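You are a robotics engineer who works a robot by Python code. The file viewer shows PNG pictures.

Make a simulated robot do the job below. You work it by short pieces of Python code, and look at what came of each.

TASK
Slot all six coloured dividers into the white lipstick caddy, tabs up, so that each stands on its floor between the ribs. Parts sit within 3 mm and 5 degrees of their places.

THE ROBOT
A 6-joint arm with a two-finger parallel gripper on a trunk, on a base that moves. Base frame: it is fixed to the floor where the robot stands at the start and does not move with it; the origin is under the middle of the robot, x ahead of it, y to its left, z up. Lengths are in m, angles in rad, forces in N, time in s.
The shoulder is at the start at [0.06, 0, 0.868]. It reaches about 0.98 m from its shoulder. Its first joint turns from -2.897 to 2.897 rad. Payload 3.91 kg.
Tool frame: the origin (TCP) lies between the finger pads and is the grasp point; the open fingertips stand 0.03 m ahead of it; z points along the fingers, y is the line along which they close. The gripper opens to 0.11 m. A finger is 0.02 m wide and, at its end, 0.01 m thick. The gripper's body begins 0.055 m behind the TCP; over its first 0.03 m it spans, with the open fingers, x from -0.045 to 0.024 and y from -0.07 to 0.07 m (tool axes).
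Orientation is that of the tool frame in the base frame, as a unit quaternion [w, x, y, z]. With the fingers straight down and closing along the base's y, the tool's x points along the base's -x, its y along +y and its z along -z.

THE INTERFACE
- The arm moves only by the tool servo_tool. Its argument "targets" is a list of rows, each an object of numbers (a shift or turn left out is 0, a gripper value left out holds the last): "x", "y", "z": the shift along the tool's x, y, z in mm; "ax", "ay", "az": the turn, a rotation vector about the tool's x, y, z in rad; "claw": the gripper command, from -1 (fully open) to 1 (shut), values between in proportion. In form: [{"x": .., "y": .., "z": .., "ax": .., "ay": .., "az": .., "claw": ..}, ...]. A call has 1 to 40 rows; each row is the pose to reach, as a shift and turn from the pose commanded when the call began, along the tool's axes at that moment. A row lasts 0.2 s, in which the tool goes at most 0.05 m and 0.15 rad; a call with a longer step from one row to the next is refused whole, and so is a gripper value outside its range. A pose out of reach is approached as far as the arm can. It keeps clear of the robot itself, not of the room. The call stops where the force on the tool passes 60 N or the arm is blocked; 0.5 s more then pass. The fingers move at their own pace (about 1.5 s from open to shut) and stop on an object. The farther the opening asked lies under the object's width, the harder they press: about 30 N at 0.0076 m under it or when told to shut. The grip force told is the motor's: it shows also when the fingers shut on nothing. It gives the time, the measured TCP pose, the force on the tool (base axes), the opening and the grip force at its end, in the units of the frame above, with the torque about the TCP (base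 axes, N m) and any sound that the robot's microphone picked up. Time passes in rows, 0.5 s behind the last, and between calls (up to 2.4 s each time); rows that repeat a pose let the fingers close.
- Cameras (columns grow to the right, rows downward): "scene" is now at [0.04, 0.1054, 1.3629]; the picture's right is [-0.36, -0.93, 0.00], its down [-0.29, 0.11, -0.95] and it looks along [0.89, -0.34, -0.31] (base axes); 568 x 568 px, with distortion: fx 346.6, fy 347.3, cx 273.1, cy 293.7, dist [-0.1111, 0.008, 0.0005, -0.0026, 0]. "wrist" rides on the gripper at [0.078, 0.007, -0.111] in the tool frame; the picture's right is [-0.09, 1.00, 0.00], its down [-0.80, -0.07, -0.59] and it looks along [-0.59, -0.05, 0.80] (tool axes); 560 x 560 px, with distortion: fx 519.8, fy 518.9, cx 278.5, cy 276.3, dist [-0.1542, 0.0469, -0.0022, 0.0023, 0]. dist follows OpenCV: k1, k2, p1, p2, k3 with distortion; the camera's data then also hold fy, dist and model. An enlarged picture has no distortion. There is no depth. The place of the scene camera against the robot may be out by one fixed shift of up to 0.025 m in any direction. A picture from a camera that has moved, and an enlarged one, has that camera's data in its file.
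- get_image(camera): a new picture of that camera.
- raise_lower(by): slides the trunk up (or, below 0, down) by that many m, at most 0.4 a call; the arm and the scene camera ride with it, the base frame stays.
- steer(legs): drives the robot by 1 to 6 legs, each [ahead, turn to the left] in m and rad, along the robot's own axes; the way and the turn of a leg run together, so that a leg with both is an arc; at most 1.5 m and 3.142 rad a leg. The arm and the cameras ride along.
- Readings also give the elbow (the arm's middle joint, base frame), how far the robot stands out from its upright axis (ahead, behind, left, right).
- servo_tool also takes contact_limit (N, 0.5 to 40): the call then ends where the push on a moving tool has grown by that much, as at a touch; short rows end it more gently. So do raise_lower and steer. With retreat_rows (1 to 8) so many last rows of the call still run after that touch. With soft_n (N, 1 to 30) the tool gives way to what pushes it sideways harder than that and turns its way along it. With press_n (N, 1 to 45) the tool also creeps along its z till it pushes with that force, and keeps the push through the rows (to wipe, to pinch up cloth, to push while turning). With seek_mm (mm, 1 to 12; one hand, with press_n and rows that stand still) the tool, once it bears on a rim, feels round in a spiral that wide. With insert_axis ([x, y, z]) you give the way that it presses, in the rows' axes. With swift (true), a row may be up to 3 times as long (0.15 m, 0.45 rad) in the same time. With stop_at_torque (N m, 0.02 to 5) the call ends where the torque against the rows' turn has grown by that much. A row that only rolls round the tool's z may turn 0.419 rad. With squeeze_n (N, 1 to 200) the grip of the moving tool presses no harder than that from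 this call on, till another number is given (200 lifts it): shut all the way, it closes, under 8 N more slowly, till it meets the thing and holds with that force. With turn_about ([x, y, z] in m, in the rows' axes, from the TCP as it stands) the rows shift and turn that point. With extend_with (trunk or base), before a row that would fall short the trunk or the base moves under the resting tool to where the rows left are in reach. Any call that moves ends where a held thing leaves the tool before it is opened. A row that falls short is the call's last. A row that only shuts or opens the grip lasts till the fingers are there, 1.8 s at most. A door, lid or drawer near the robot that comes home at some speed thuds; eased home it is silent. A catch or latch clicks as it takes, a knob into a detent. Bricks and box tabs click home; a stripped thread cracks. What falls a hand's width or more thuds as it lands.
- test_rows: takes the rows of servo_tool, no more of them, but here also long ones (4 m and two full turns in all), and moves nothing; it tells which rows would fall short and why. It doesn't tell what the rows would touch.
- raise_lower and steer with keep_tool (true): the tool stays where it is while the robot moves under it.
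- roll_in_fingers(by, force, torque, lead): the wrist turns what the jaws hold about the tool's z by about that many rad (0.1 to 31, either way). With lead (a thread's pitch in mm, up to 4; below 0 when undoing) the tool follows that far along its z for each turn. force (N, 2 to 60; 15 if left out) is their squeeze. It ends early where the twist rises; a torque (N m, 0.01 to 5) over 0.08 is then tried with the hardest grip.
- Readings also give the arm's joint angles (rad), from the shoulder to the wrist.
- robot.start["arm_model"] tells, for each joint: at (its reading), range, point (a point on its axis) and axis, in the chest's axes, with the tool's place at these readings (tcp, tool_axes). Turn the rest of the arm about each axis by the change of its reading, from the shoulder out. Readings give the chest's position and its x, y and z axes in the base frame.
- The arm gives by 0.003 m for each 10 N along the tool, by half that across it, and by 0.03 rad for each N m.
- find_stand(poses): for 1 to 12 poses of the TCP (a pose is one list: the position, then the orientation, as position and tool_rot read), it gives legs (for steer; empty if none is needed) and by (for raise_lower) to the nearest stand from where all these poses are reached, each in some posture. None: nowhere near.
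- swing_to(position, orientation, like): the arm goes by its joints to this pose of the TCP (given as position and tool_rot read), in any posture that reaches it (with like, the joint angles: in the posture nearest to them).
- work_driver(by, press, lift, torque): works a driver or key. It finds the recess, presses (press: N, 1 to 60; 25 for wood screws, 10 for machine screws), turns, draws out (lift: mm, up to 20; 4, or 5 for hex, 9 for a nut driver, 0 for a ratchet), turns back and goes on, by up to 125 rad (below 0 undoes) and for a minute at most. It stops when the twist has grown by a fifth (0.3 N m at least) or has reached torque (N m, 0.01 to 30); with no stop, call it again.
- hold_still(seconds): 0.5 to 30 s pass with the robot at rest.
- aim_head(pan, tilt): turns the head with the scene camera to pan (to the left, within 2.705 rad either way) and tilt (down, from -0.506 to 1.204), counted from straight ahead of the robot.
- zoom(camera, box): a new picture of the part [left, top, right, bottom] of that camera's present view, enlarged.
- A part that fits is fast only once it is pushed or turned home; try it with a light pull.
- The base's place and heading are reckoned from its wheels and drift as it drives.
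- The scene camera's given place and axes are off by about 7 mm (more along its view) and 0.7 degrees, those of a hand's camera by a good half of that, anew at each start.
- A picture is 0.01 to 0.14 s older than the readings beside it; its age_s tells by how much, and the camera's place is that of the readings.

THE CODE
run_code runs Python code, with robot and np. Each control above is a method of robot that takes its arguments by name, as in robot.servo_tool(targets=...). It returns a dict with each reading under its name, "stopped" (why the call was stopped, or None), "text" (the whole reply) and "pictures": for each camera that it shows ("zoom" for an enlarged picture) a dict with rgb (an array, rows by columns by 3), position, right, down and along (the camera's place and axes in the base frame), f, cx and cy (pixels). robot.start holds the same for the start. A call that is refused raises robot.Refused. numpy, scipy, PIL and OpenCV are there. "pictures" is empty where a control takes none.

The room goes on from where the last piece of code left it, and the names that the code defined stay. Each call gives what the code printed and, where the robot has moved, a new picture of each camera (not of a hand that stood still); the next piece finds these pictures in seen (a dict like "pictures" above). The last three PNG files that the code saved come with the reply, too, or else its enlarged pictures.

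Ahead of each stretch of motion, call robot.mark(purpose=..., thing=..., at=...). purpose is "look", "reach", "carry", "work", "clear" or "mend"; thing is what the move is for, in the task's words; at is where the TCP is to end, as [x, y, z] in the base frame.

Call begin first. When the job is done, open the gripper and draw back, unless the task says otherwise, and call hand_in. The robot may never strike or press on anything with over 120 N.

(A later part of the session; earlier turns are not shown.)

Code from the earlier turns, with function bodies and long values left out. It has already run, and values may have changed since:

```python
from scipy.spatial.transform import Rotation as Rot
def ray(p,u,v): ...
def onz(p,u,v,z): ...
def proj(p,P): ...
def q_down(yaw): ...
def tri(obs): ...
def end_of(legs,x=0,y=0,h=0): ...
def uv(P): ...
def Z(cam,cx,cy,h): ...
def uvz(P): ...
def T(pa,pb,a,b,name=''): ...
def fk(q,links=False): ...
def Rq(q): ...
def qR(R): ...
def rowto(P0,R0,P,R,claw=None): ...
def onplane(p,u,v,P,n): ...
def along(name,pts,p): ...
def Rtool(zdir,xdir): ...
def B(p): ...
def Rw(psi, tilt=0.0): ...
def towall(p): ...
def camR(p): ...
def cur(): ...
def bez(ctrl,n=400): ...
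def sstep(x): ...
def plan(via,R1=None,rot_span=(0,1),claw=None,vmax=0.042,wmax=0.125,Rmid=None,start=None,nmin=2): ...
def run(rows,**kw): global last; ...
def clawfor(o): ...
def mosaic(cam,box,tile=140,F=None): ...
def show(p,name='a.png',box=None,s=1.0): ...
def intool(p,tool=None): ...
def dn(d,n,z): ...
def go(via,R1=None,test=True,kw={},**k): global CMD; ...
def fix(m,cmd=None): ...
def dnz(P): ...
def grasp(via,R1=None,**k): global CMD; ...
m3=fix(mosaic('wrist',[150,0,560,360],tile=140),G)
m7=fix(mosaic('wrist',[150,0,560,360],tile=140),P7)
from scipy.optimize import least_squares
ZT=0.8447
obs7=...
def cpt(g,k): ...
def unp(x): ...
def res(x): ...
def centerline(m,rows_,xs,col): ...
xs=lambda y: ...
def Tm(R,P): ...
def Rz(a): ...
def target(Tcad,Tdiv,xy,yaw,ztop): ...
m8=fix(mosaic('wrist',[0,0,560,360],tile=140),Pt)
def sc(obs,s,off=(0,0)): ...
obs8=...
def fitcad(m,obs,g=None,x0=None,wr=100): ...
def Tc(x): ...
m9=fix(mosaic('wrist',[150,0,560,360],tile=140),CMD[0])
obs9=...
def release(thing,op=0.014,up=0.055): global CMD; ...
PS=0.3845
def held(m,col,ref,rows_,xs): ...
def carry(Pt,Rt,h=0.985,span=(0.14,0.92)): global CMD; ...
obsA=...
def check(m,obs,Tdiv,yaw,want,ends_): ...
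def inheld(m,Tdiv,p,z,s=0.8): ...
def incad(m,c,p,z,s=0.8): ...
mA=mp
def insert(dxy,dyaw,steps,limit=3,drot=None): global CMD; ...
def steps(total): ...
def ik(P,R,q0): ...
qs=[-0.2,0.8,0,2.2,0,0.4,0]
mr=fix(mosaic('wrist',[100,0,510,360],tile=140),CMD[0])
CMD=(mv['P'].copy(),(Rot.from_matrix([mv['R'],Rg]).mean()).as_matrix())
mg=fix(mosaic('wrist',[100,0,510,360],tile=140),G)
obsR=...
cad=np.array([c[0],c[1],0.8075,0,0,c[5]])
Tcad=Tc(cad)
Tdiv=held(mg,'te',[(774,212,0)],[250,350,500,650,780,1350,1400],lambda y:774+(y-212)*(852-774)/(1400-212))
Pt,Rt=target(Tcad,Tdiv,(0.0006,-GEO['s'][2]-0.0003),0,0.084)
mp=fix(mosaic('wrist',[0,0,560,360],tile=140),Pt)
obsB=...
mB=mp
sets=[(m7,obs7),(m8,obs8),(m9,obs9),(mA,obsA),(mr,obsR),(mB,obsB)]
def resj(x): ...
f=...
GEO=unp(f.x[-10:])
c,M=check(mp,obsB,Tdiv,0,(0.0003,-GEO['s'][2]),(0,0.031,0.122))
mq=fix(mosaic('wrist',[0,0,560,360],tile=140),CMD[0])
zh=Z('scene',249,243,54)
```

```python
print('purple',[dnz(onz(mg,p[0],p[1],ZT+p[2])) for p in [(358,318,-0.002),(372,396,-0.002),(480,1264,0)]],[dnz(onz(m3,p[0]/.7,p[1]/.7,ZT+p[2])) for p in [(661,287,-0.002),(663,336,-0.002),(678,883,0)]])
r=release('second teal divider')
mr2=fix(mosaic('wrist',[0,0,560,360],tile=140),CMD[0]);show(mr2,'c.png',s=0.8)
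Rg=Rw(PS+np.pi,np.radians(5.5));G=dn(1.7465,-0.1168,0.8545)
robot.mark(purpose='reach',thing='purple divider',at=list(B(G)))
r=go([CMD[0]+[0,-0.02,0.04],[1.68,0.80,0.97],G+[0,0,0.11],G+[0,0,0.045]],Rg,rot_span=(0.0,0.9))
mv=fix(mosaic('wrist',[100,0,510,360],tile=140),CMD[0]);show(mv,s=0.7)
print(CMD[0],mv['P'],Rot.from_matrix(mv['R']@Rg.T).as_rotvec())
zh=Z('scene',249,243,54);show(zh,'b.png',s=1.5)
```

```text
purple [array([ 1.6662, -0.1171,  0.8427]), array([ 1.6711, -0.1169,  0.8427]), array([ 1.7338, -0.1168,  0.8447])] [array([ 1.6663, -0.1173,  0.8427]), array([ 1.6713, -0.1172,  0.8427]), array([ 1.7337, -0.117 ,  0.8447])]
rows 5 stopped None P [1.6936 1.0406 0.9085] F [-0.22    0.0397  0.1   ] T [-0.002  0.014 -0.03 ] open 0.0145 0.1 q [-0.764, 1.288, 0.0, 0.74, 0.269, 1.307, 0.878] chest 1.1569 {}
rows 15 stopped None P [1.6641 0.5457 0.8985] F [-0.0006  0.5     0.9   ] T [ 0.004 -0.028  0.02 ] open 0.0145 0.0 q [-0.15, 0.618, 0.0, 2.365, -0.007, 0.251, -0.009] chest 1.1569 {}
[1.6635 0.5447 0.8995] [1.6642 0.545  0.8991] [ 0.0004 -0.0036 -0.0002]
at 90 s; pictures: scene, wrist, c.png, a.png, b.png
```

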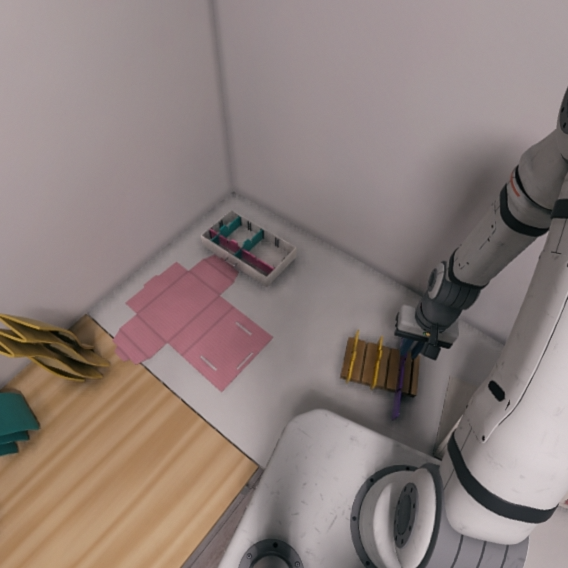

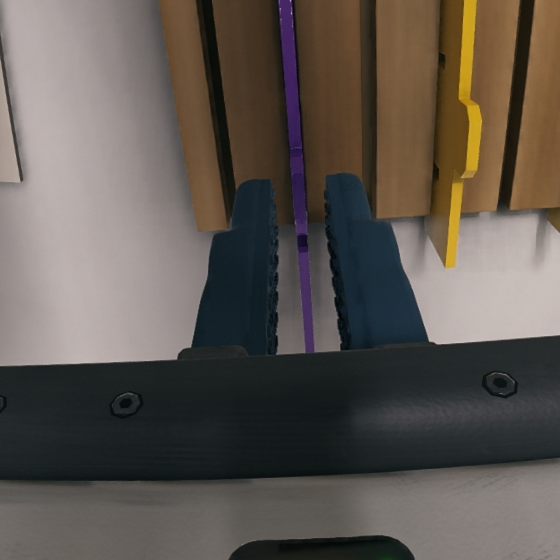

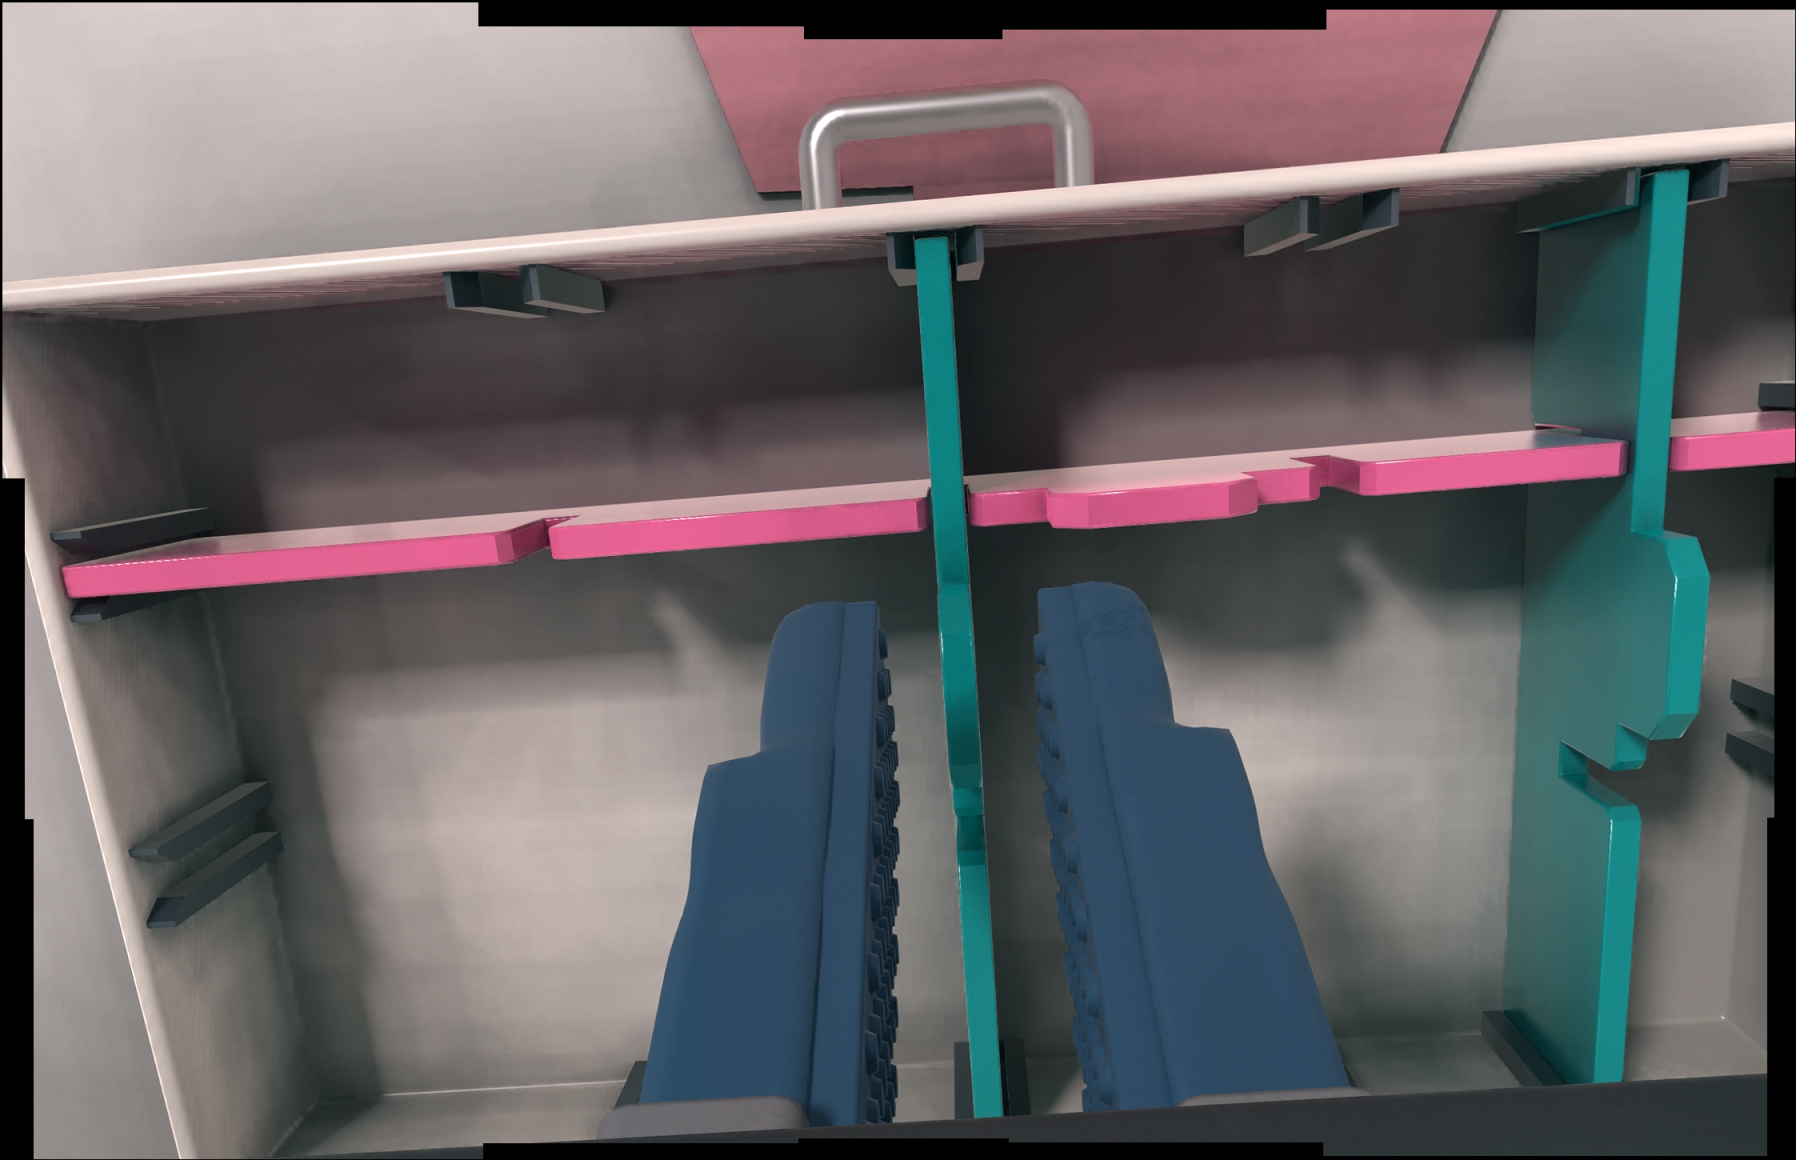

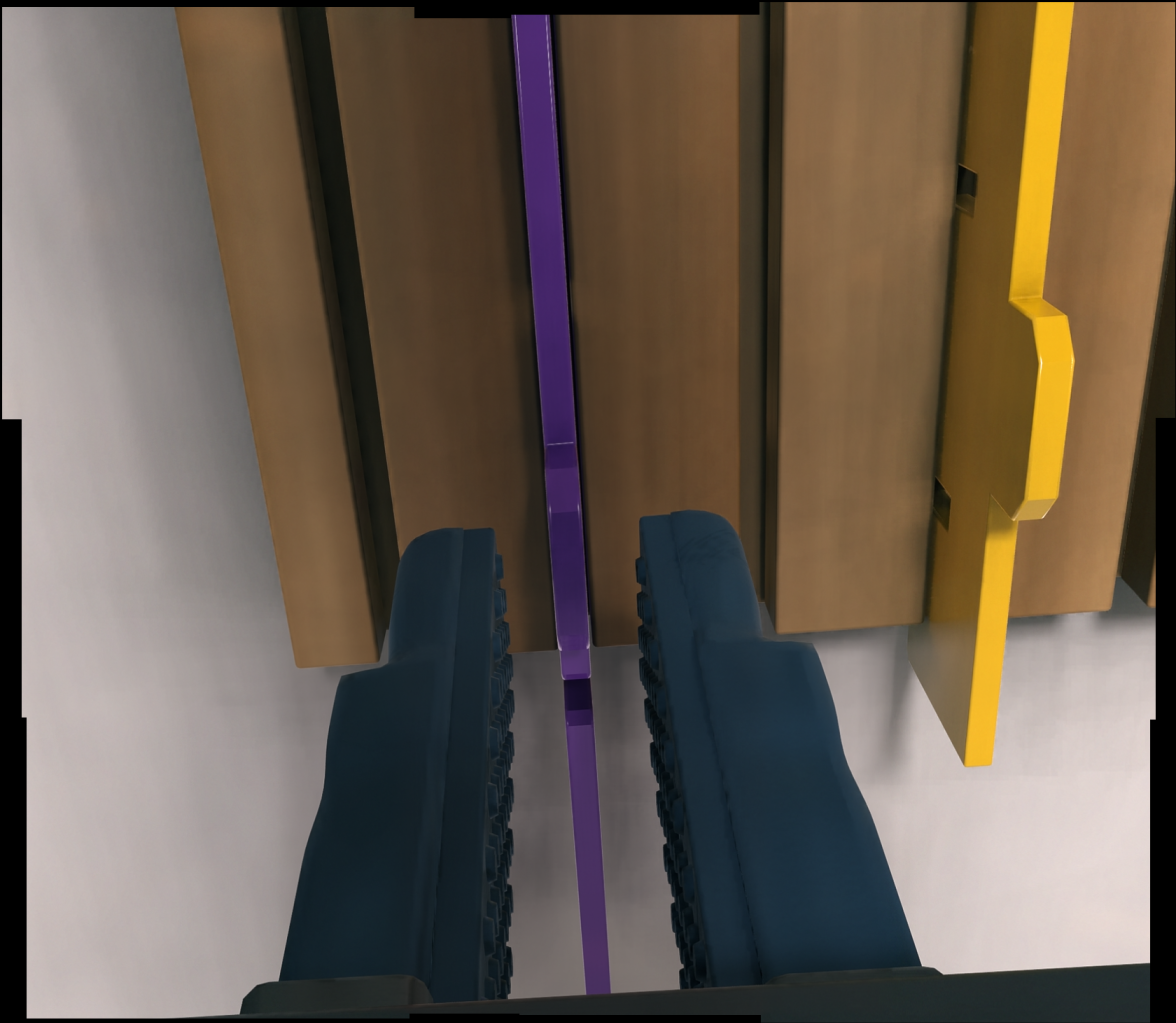

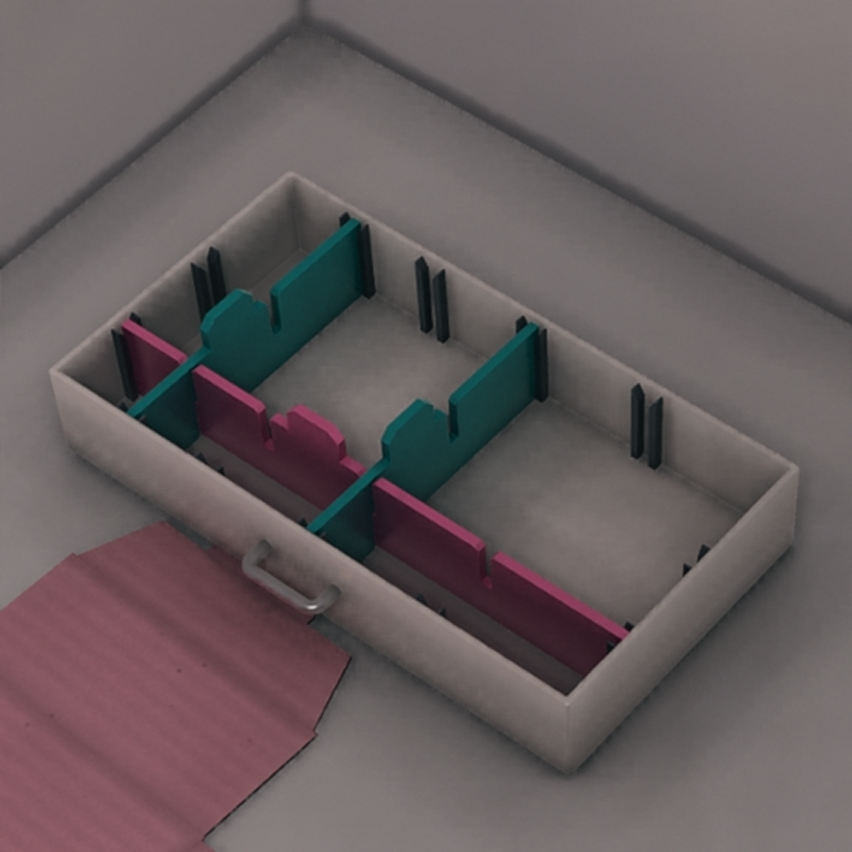

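```python
X=np.array([dnz(onz(mv,p[0]/.7,p[1]/.7,ZT)) for p in [(531,20),(560,443),(598,990)]]);print(X)
r=grasp([G],vmax=0.02)
mg=fix(mosaic('wrist',[100,0,510,360],tile=140),G);show(mg)
print(G,mg['P'],Rot.from_matrix(mg['R']@Rg.T).as_rotvec())
```

```text
[[ 1.6866 -0.1167  0.8447]
 [ 1.7334 -0.1168  0.8447]
 [ 1.822  -0.1169  0.8447]]
rows 7 stopped None P [1.6636 0.5457 0.8552] F [-0.3399 -0.1204  1.    ] T [-0.018 -0.024  0.01 ] open 0.0034 30.1 q [-0.15, 0.747, 0.0, 2.339, -0.017, 0.148, 0.003] chest 1.1569 {'mean force': [0.02, 0.16, -0.02]}
[1.6635 0.5447 0.8545] [1.6636 0.5453 0.8549] [ 0.0017 -0.0042 -0.0007]
at 92 s; pictures: scene, wrist, a.png
```

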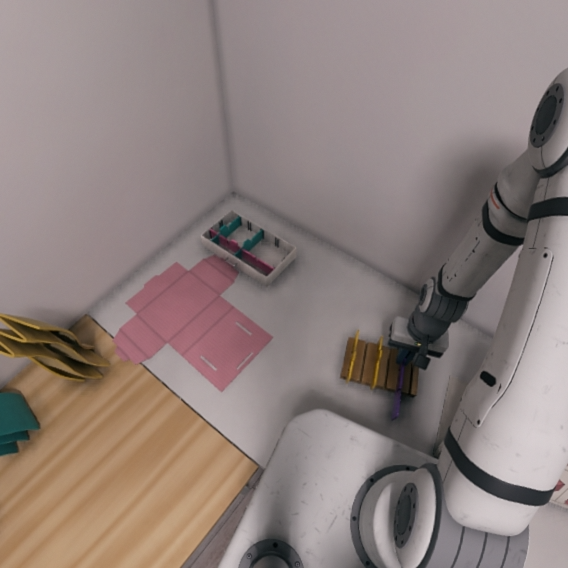

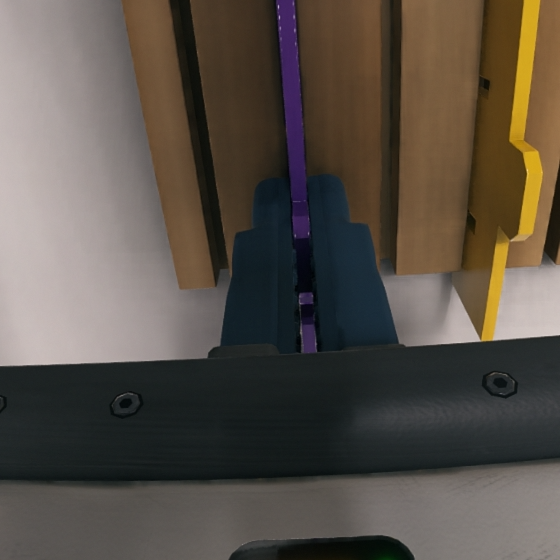

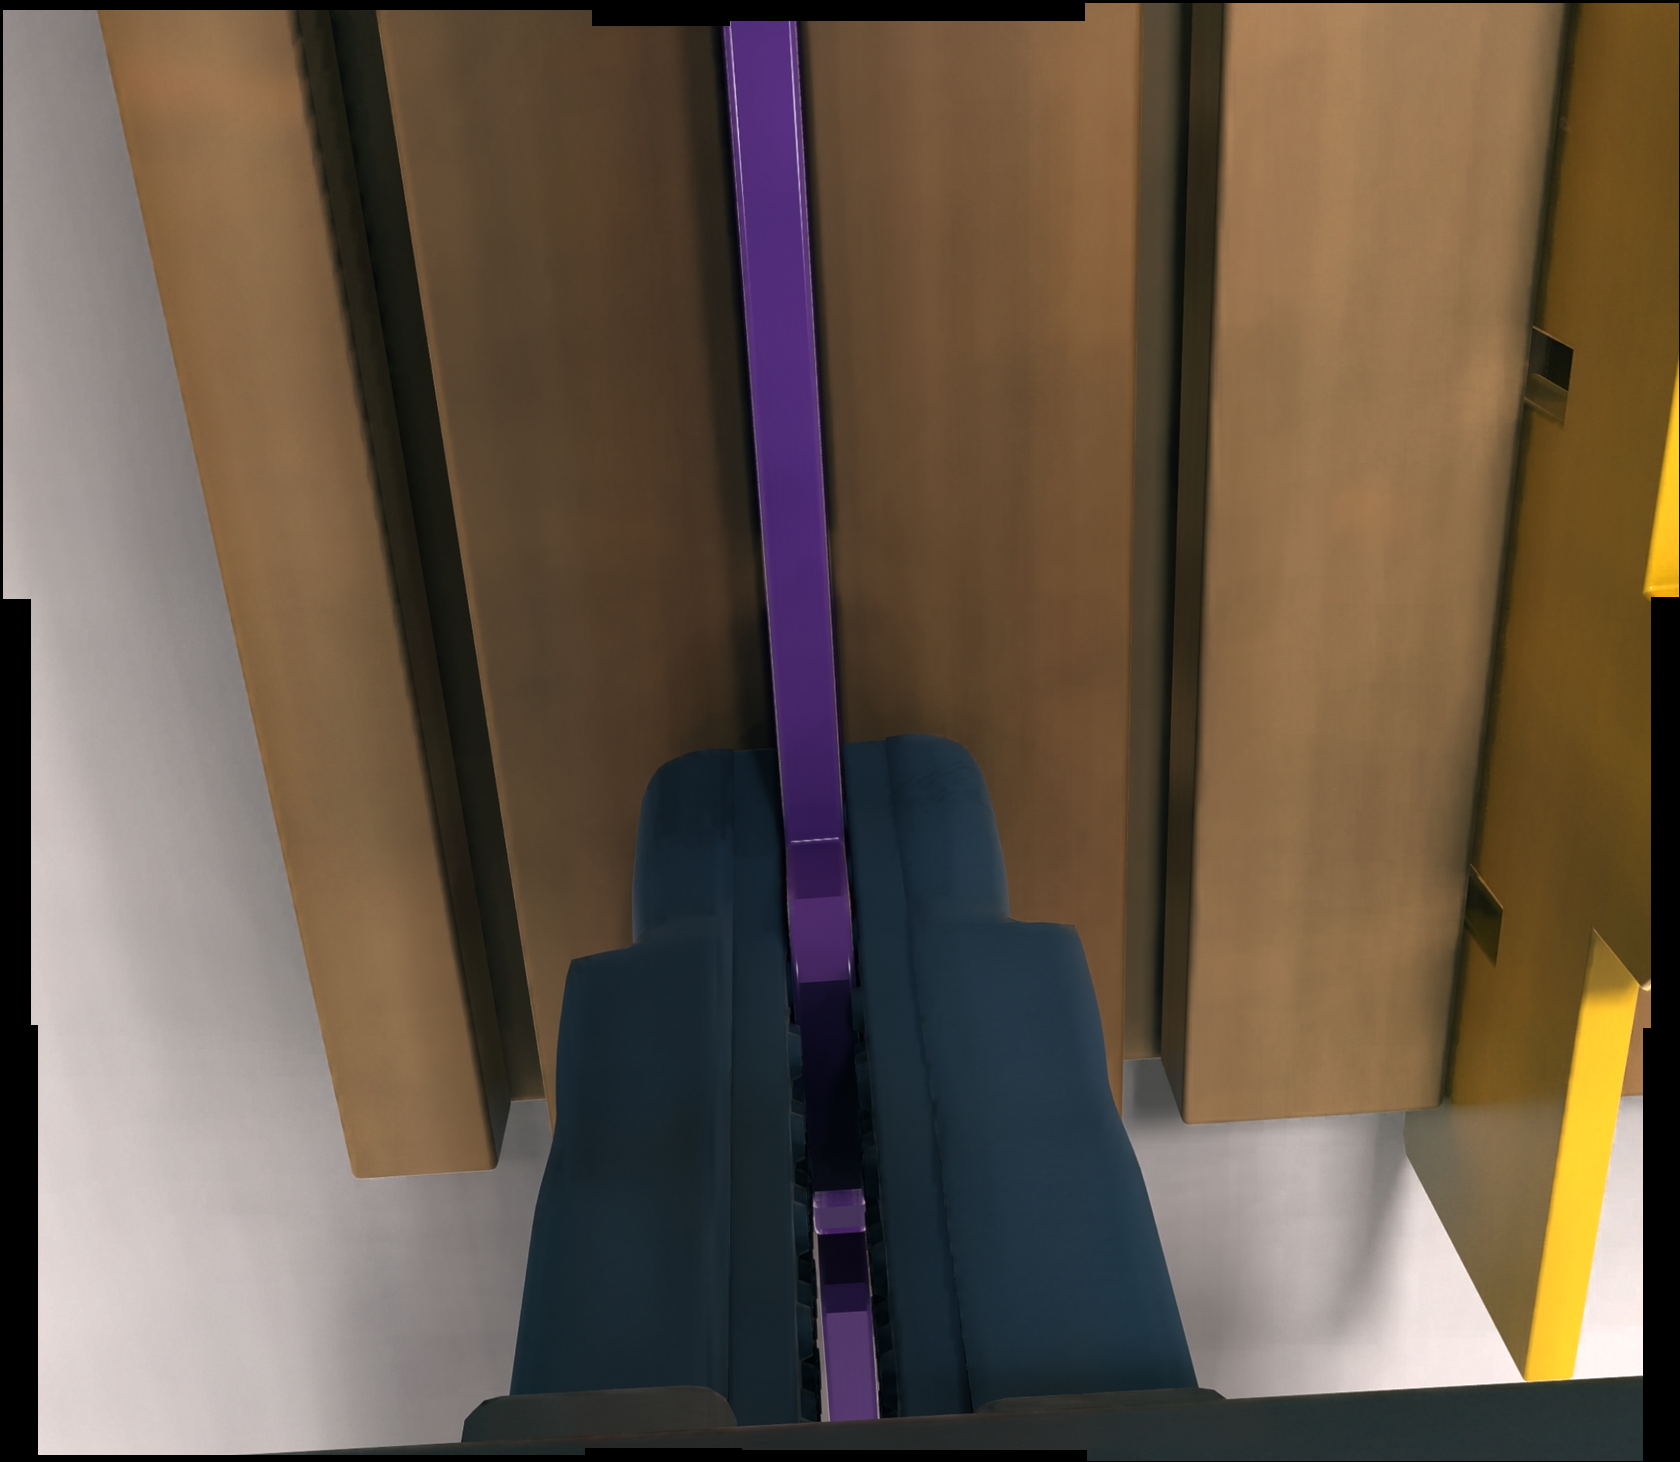

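```python
cad=np.array([1.6381,1.158,0.8078,0,0,0.0064]);Tcad=Tc(cad)
Tdiv=held(mg,'pu',[(815,840,0)],[100,250,350,500,650,780,1350,1400],lambda y:760+(y-30)*(852-760)/(1400-30))
print(inheld(mg,Tdiv,(846,1312),0,1))
Pt,Rt=target(Tcad,Tdiv,(GEO['l'][1]+0.0002,-0.1054),np.pi/2,0.084)
print(Pt,Rot.from_matrix(Rt@Rw(1.5*np.pi+cad[5],np.radians(5.5)).T).as_rotvec(),ik(Pt-[0,0,0.053],Rt,[-0.8,1.3,0,0.7,0,1.1,-0.5]))
print(robot.test_rows(targets=[rowto(*CMD,G+[0,0,0.1],Rg),rowto(*CMD,Pt,Rt),rowto(*CMD,Pt+[0.002,0.002,-0.055],Rt)])['text'])
robot.mark(purpose='carry',thing='purple divider',at=list(B(Pt-[0,0,0.049])))
r=carry(Pt,Rt,h=0.98,span=(0.18,0.88))
mp=fix(mosaic('wrist',[0,0,560,360],tile=140),Pt);show(mp,s=0.8)
zh=Z('scene',249,243,54);show(zh,'b.png',s=1.5)
```

```text
widths [57. 67. 65. 62. 60. 57. 49. 48.] res [ 0.   -0.01 -0.01  0.    0.01  0.   -0.01  0.01] slope -0.0036657878098141717 d 1.7338040717286665
[[-0.9958 -0.0042  0.0913  0.012 ]
 [-0.0042  1.     -0.      0.    ]
 [-0.0913 -0.0004 -0.9958  0.0114]]
[ 0.0407 -0.      0.    ]
[1.7123 1.0661 0.902 ] [0.0046 0.     0.0042] (array([-0.85,  1.45,  0.  ,  0.53, -0.05,  1.24, -0.5 ]), np.float64(0.0))
every row is in reach
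rows 24 stopped None P [1.7122 1.0654 0.9003] F [ 0.2402 -0.1797  0.4   ] T [0.014 0.002 0.02 ] open 0.0034 30.0 q [-0.846, 1.347, 0.0, 0.609, -0.045, 1.264, -0.497] chest 1.1569 {}
at 98 s; pictures: scene, wrist, a.png, b.png
```

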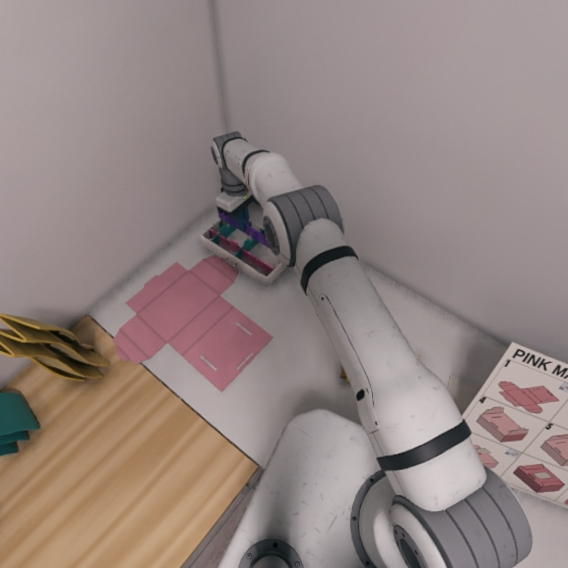

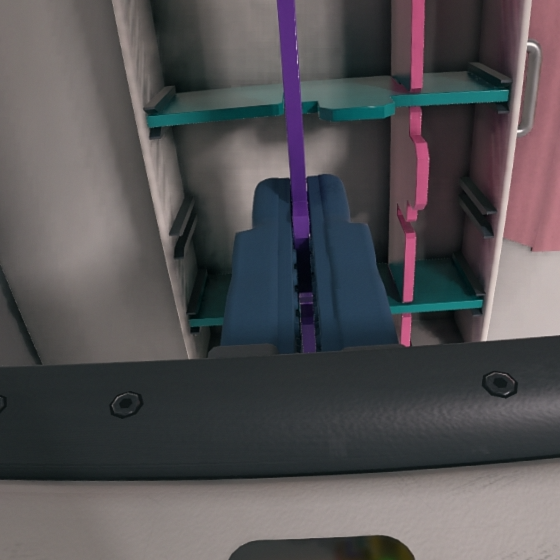

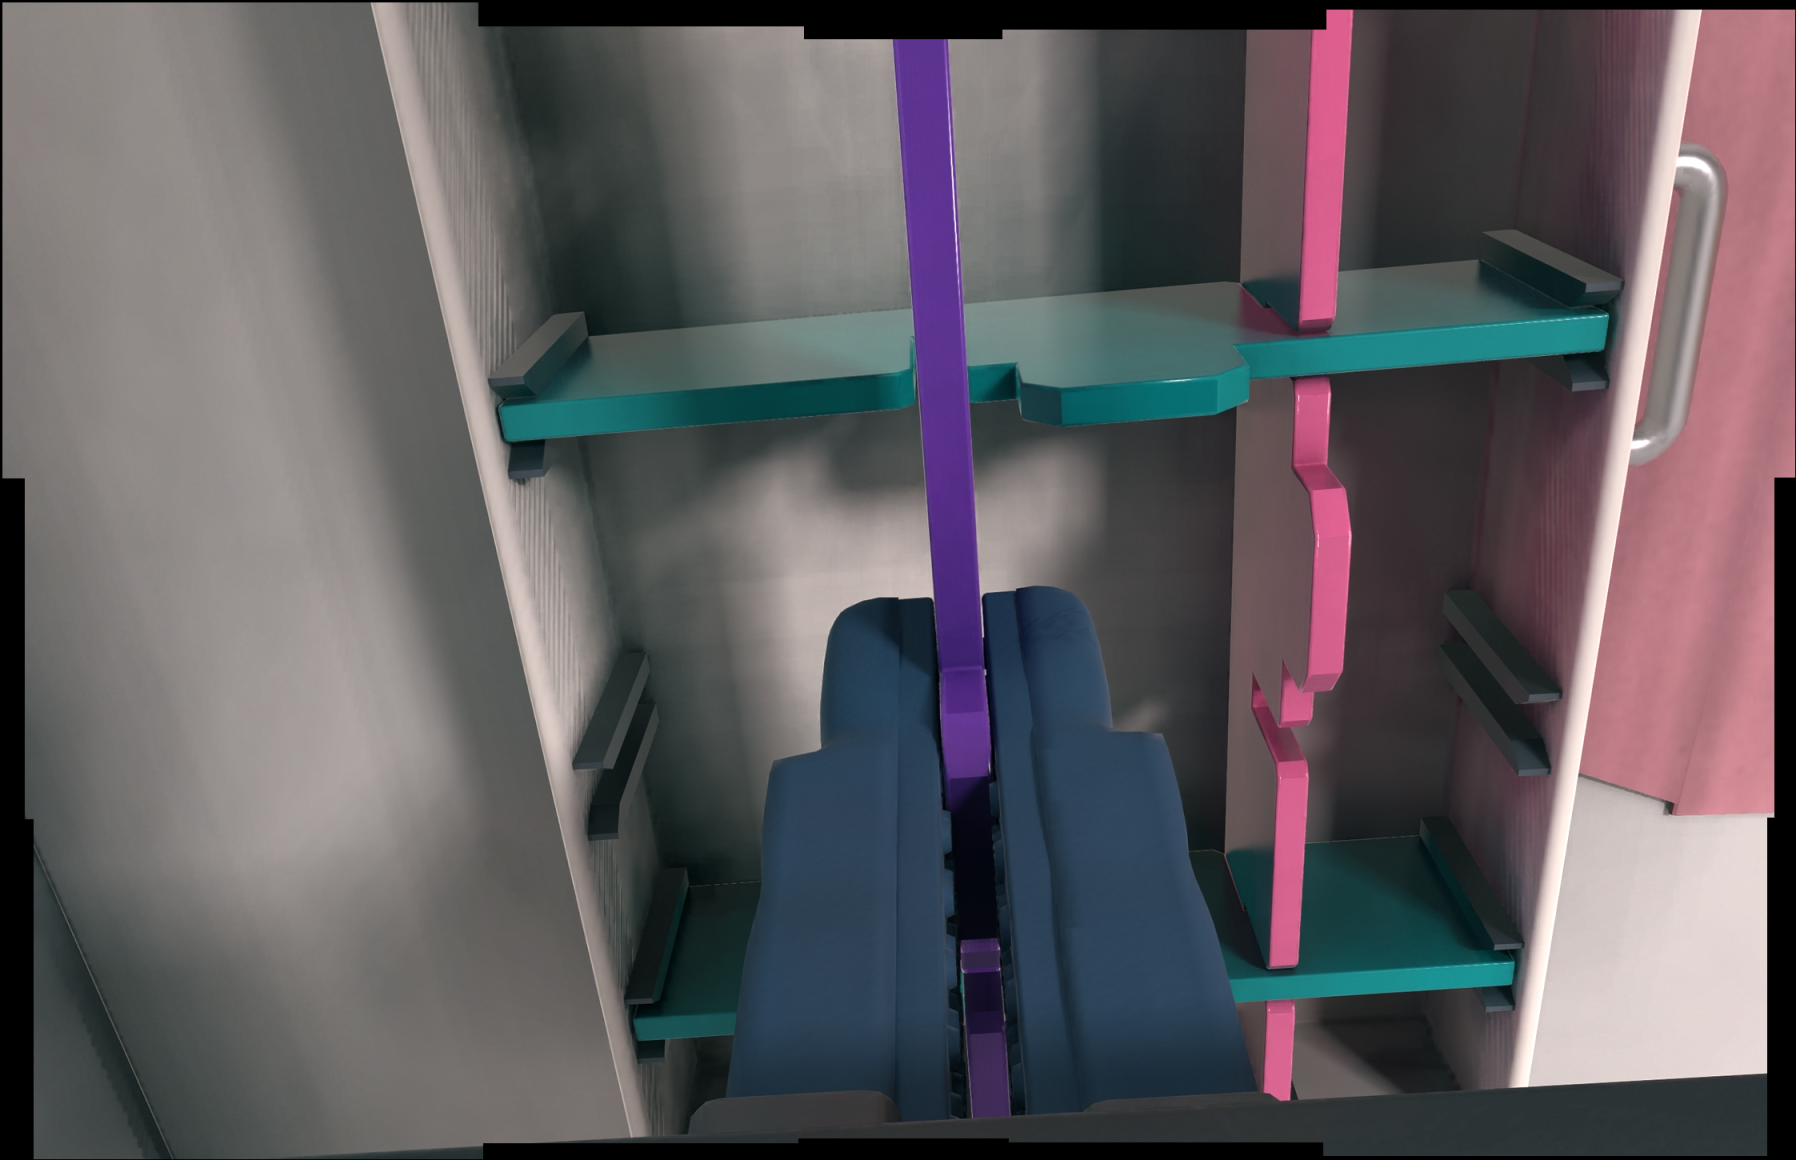

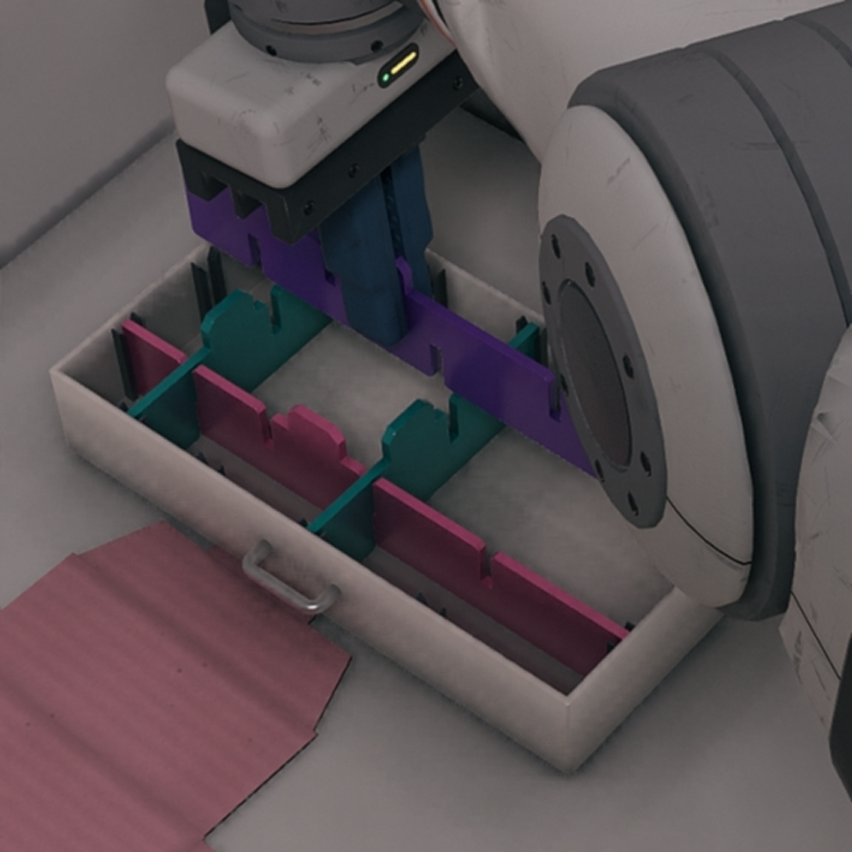

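```python
obsC=sc([(('B',2,-1,'tw'),(490,380)),(('B',2,-1,'ti'),(524,377)),(('B',2,-1,'bo'),(583,312)),(('B',2,-1,'bi'),(588,337)),(('B',2,1,'tw'),(510,478)),(('B',2,1,'ti'),(544,476)),(('B',1,-1,'tw'),(574,765)),(('B',1,-1,'ti'),(604,763)),(('B',1,1,'tw'),(590,839)),(('B',1,1,'ti'),(618,838)),(('B',1,-1,'bo'),(647,651)),(('B',0,-1,'bo'),(686,868)),(('B',0,-1,'tw'),(626,1000)),(('B',0,-1,'ti'),(653,999)),(('B',0,1,'tw'),(639,1062)),(('B',0,1,'ti'),(665,1061)),
(('F',2,-1,'bo'),(1483,233)),(('F',2,-1,'bi'),(1480,260)),(('F',2,-1,'tw'),(1621,281)),(('F',2,-1,'ti'),(1586,284)),(('F',2,1,'tw'),(1607,388)),(('F',2,1,'ti'),(1571,390)),(('F',1,-1,'bo'),(1445,592)),(('F',1,-1,'tw'),(1560,694)),(('F',1,-1,'ti'),(1529,696)),(('F',1,1,'tw'),(1549,772)),(('F',1,1,'ti'),(1518,774)),(('F',0,-1,'bo'),(1422,819)),(('F',0,-1,'tw'),(1522,943)),(('F',0,-1,'ti'),(1494,945)),(('F',0,1,'tw'),(1512,1009)),(('F',0,1,'ti'),(1485,1011))],0.8)
c,M=check(mp,obsC,Tdiv,np.pi/2,(GEO['l'][1],-0.1054),(-0.1245,0,0.105))
print(inheld(mp,Tdiv,(962,668),0),inheld(mp,Tdiv,(986,1034),0),inheld(mp,Tdiv,(921,50),0))
print('teal2',[incad(mp,c,p,0.0345) for p in [(700,388),(702,424),(897,372),(1400,330),(1398,366)]])
print('teal1',[incad(mp,c,p,0.0345) for p in [(700,1016),(701,1036),(1400,971),(1399,992)]])
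print('pink tab base',incad(mp,c,(1310,465),0.0345),'pink chamfer',incad(mp,c,(1294,776),0.0345))
print(mp['P'],Rot.from_matrix(mp['R']@Rt.T).as_rotvec())
```

```text
cad [1.6378 1.1566 0.8089 0.0004 0.0074 0.0075] rms 1.08 max 3.0
ref [ 0.0728 -0.1043  0.0825] want [ 0.0734 -0.1054] rot err [ 0.0014 -0.0062 -0.0026]
  bottom -0.1245 [ 0.0727 -0.2287  0.0483]
  bottom 0 [ 0.073  -0.1042  0.0485]
  bottom 0.105 [0.0733 0.0008 0.0486]
[0.     0.0001 0.    ] [0.0408 0.     0.    ] [-0.0488  0.0001  0.    ]
teal2 [array([ 0.1001, -0.1198,  0.0345]), array([ 0.1005, -0.1158,  0.0345]), array([ 0.0779, -0.1197,  0.0345]), array([ 0.0227, -0.1196,  0.0345]), array([ 0.0226, -0.1157,  0.0345])]
teal1 [array([ 0.1134, -0.0337,  0.0345]), array([ 0.1138, -0.0302,  0.0345]), array([ 0.0157, -0.034 ,  0.0345]), array([ 0.0155, -0.0304,  0.0345])]
pink tab base [ 0.0317 -0.1055  0.0345] pink chamfer [ 0.0316 -0.0655  0.0345]
[1.7118 1.0658 0.901 ] [ 0.0018  0.0012 -0.0015]
at 98 s; pictures: none, as the robot has not moved
```

```python
r=insert((0.0005,-0.0008),0.002,steps(48.5),drot=[-0.001,0.002,0])
mq=fix(mosaic('wrist',[0,0,560,360],tile=140),CMD[0]);show(mq,s=0.6)
zh=Z('scene',249,243,54);show(zh,'b.png',s=1.5)
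```

```text
rows 20 stopped stopped in row 20: the force on the tool changed by as much as was asked; the commanded pose now lies on the row's line, as far along as the tool got P [1.7121 1.0649 0.8516] F [0.1192 0.6601 0.9   ] T [-0.048  -0.0141  0.01  ] open 0.0034 30.4 q [-0.846, 1.449, 0.0, 0.532, -0.045, 1.243, -0.499] chest 1.1568 {}
[1.7128 1.0653 0.8516]
at 102 s; pictures: scene, wrist, a.png, b.png
```

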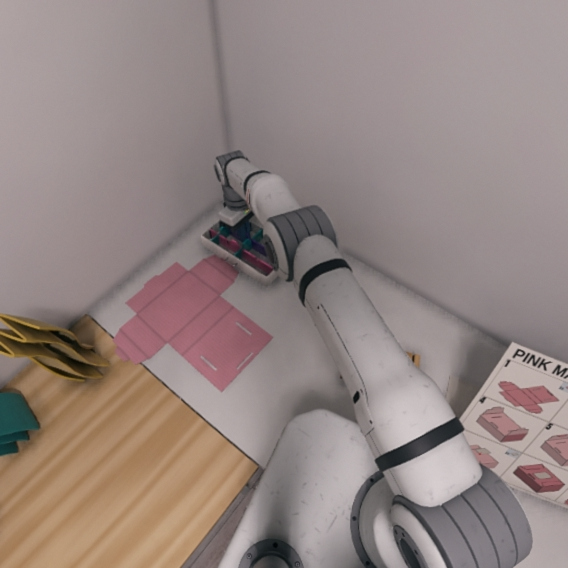

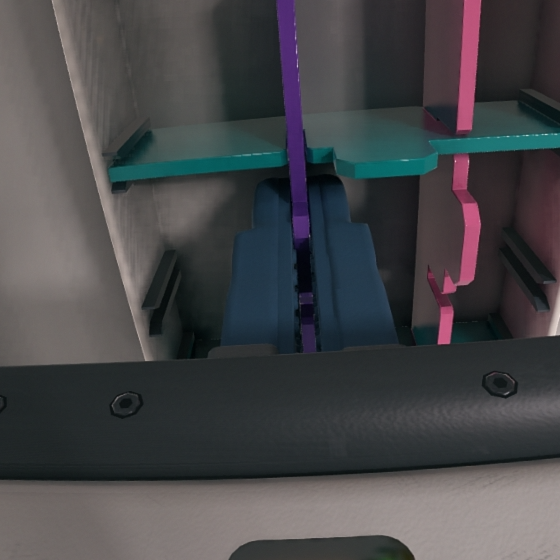

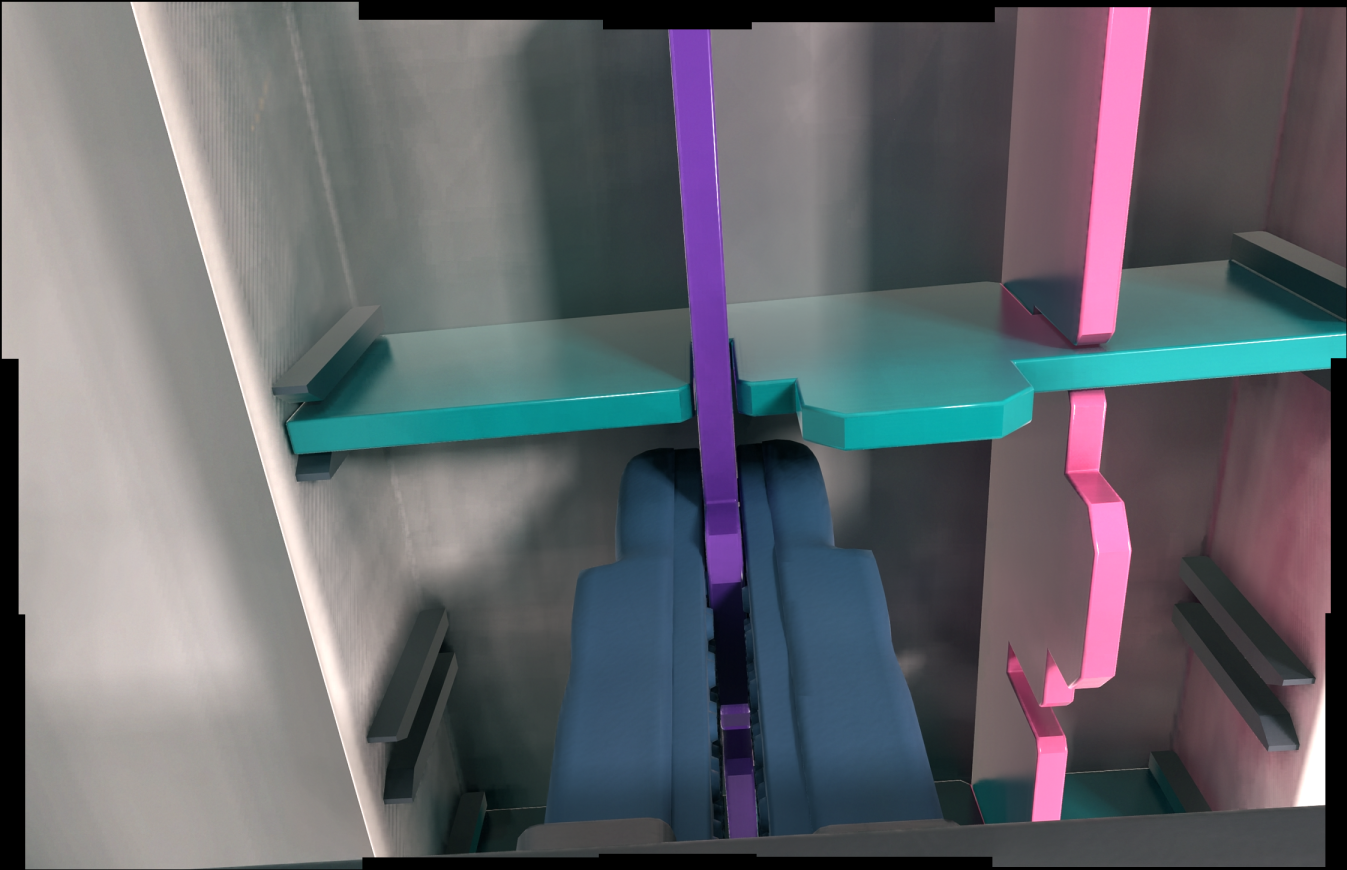

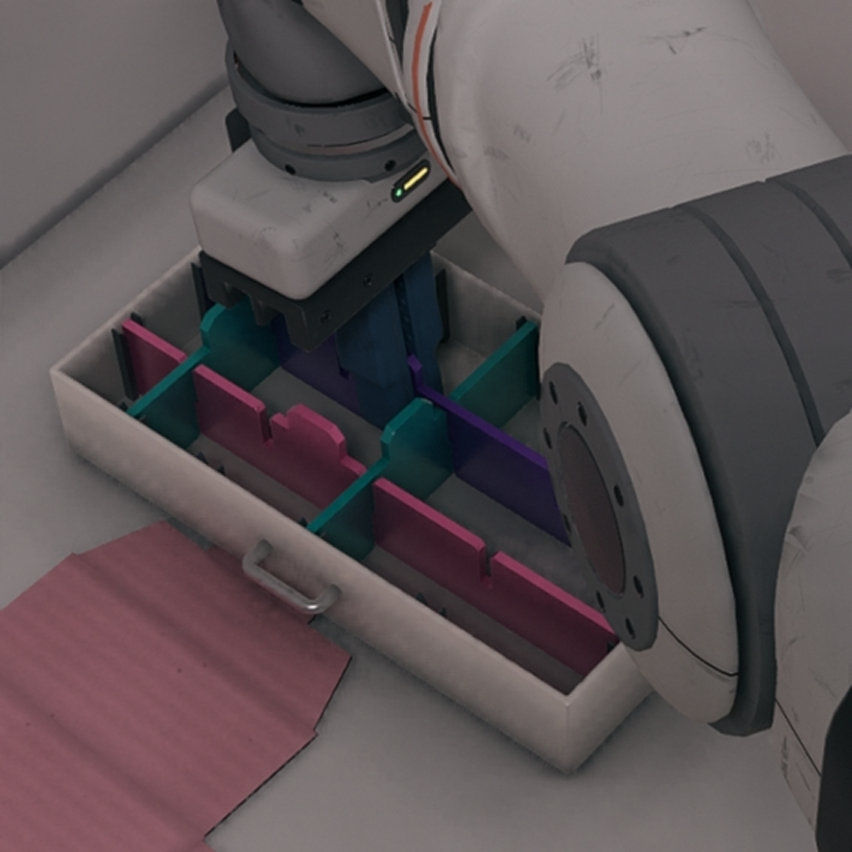

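```python
CMD=(np.array([1.7125,1.0652,0.852]),CMD[1])
r=release('purple divider')
Rg=Rw(PS+np.pi,np.radians(11));G=dn(1.7345,-0.0613,0.855)
print(ik(G,Rg,qs))
robot.mark(purpose='reach',thing='yellow divider',at=list(B(G)))
r=go([CMD[0]+[0,-0.02,0.04],[1.67,0.82,0.97],G+[0,0,0.11],G+[0,0,0.045]],Rg,rot_span=(0.0,0.9))
mv=fix(mosaic('wrist',[100,0,510,360],tile=140),CMD[0]);show(mv,s=0.7)
print(CMD[0],mv['P'],Rot.from_matrix(mv['R']@Rg.T).as_rotvec())
zh=Z('scene',249,243,54);show(zh,'b.png',s=1.5)
```

```text
rows 5 stopped None P [1.7114 1.066  0.9061] F [-0.1008  0.6999  0.5   ] T [ 0.022 -0.004 -0.01 ] open 0.0144 0.1 q [-0.846, 1.335, 0.0, 0.621, -0.045, 1.265, -0.499] chest 1.1569 {}
(array([-0.3 ,  0.76,  0.  ,  2.31,  0.1 ,  0.27,  0.04]), np.float64(0.0))
rows 16 stopped None P [1.6308 0.5914 0.8985] F [-0.6803  0.2592 -0.2   ] T [-0.014 -0.002 -0.03 ] open 0.0144 0.0 q [-0.304, 0.63, 0.0, 2.335, 0.068, 0.365, 0.073] chest 1.1569 {}
[1.6316 0.5917 0.9   ] [1.6309 0.5913 0.8992] [-0.0026 -0.0038  0.0005]
at 108 s; pictures: scene, wrist, a.png, b.png
```

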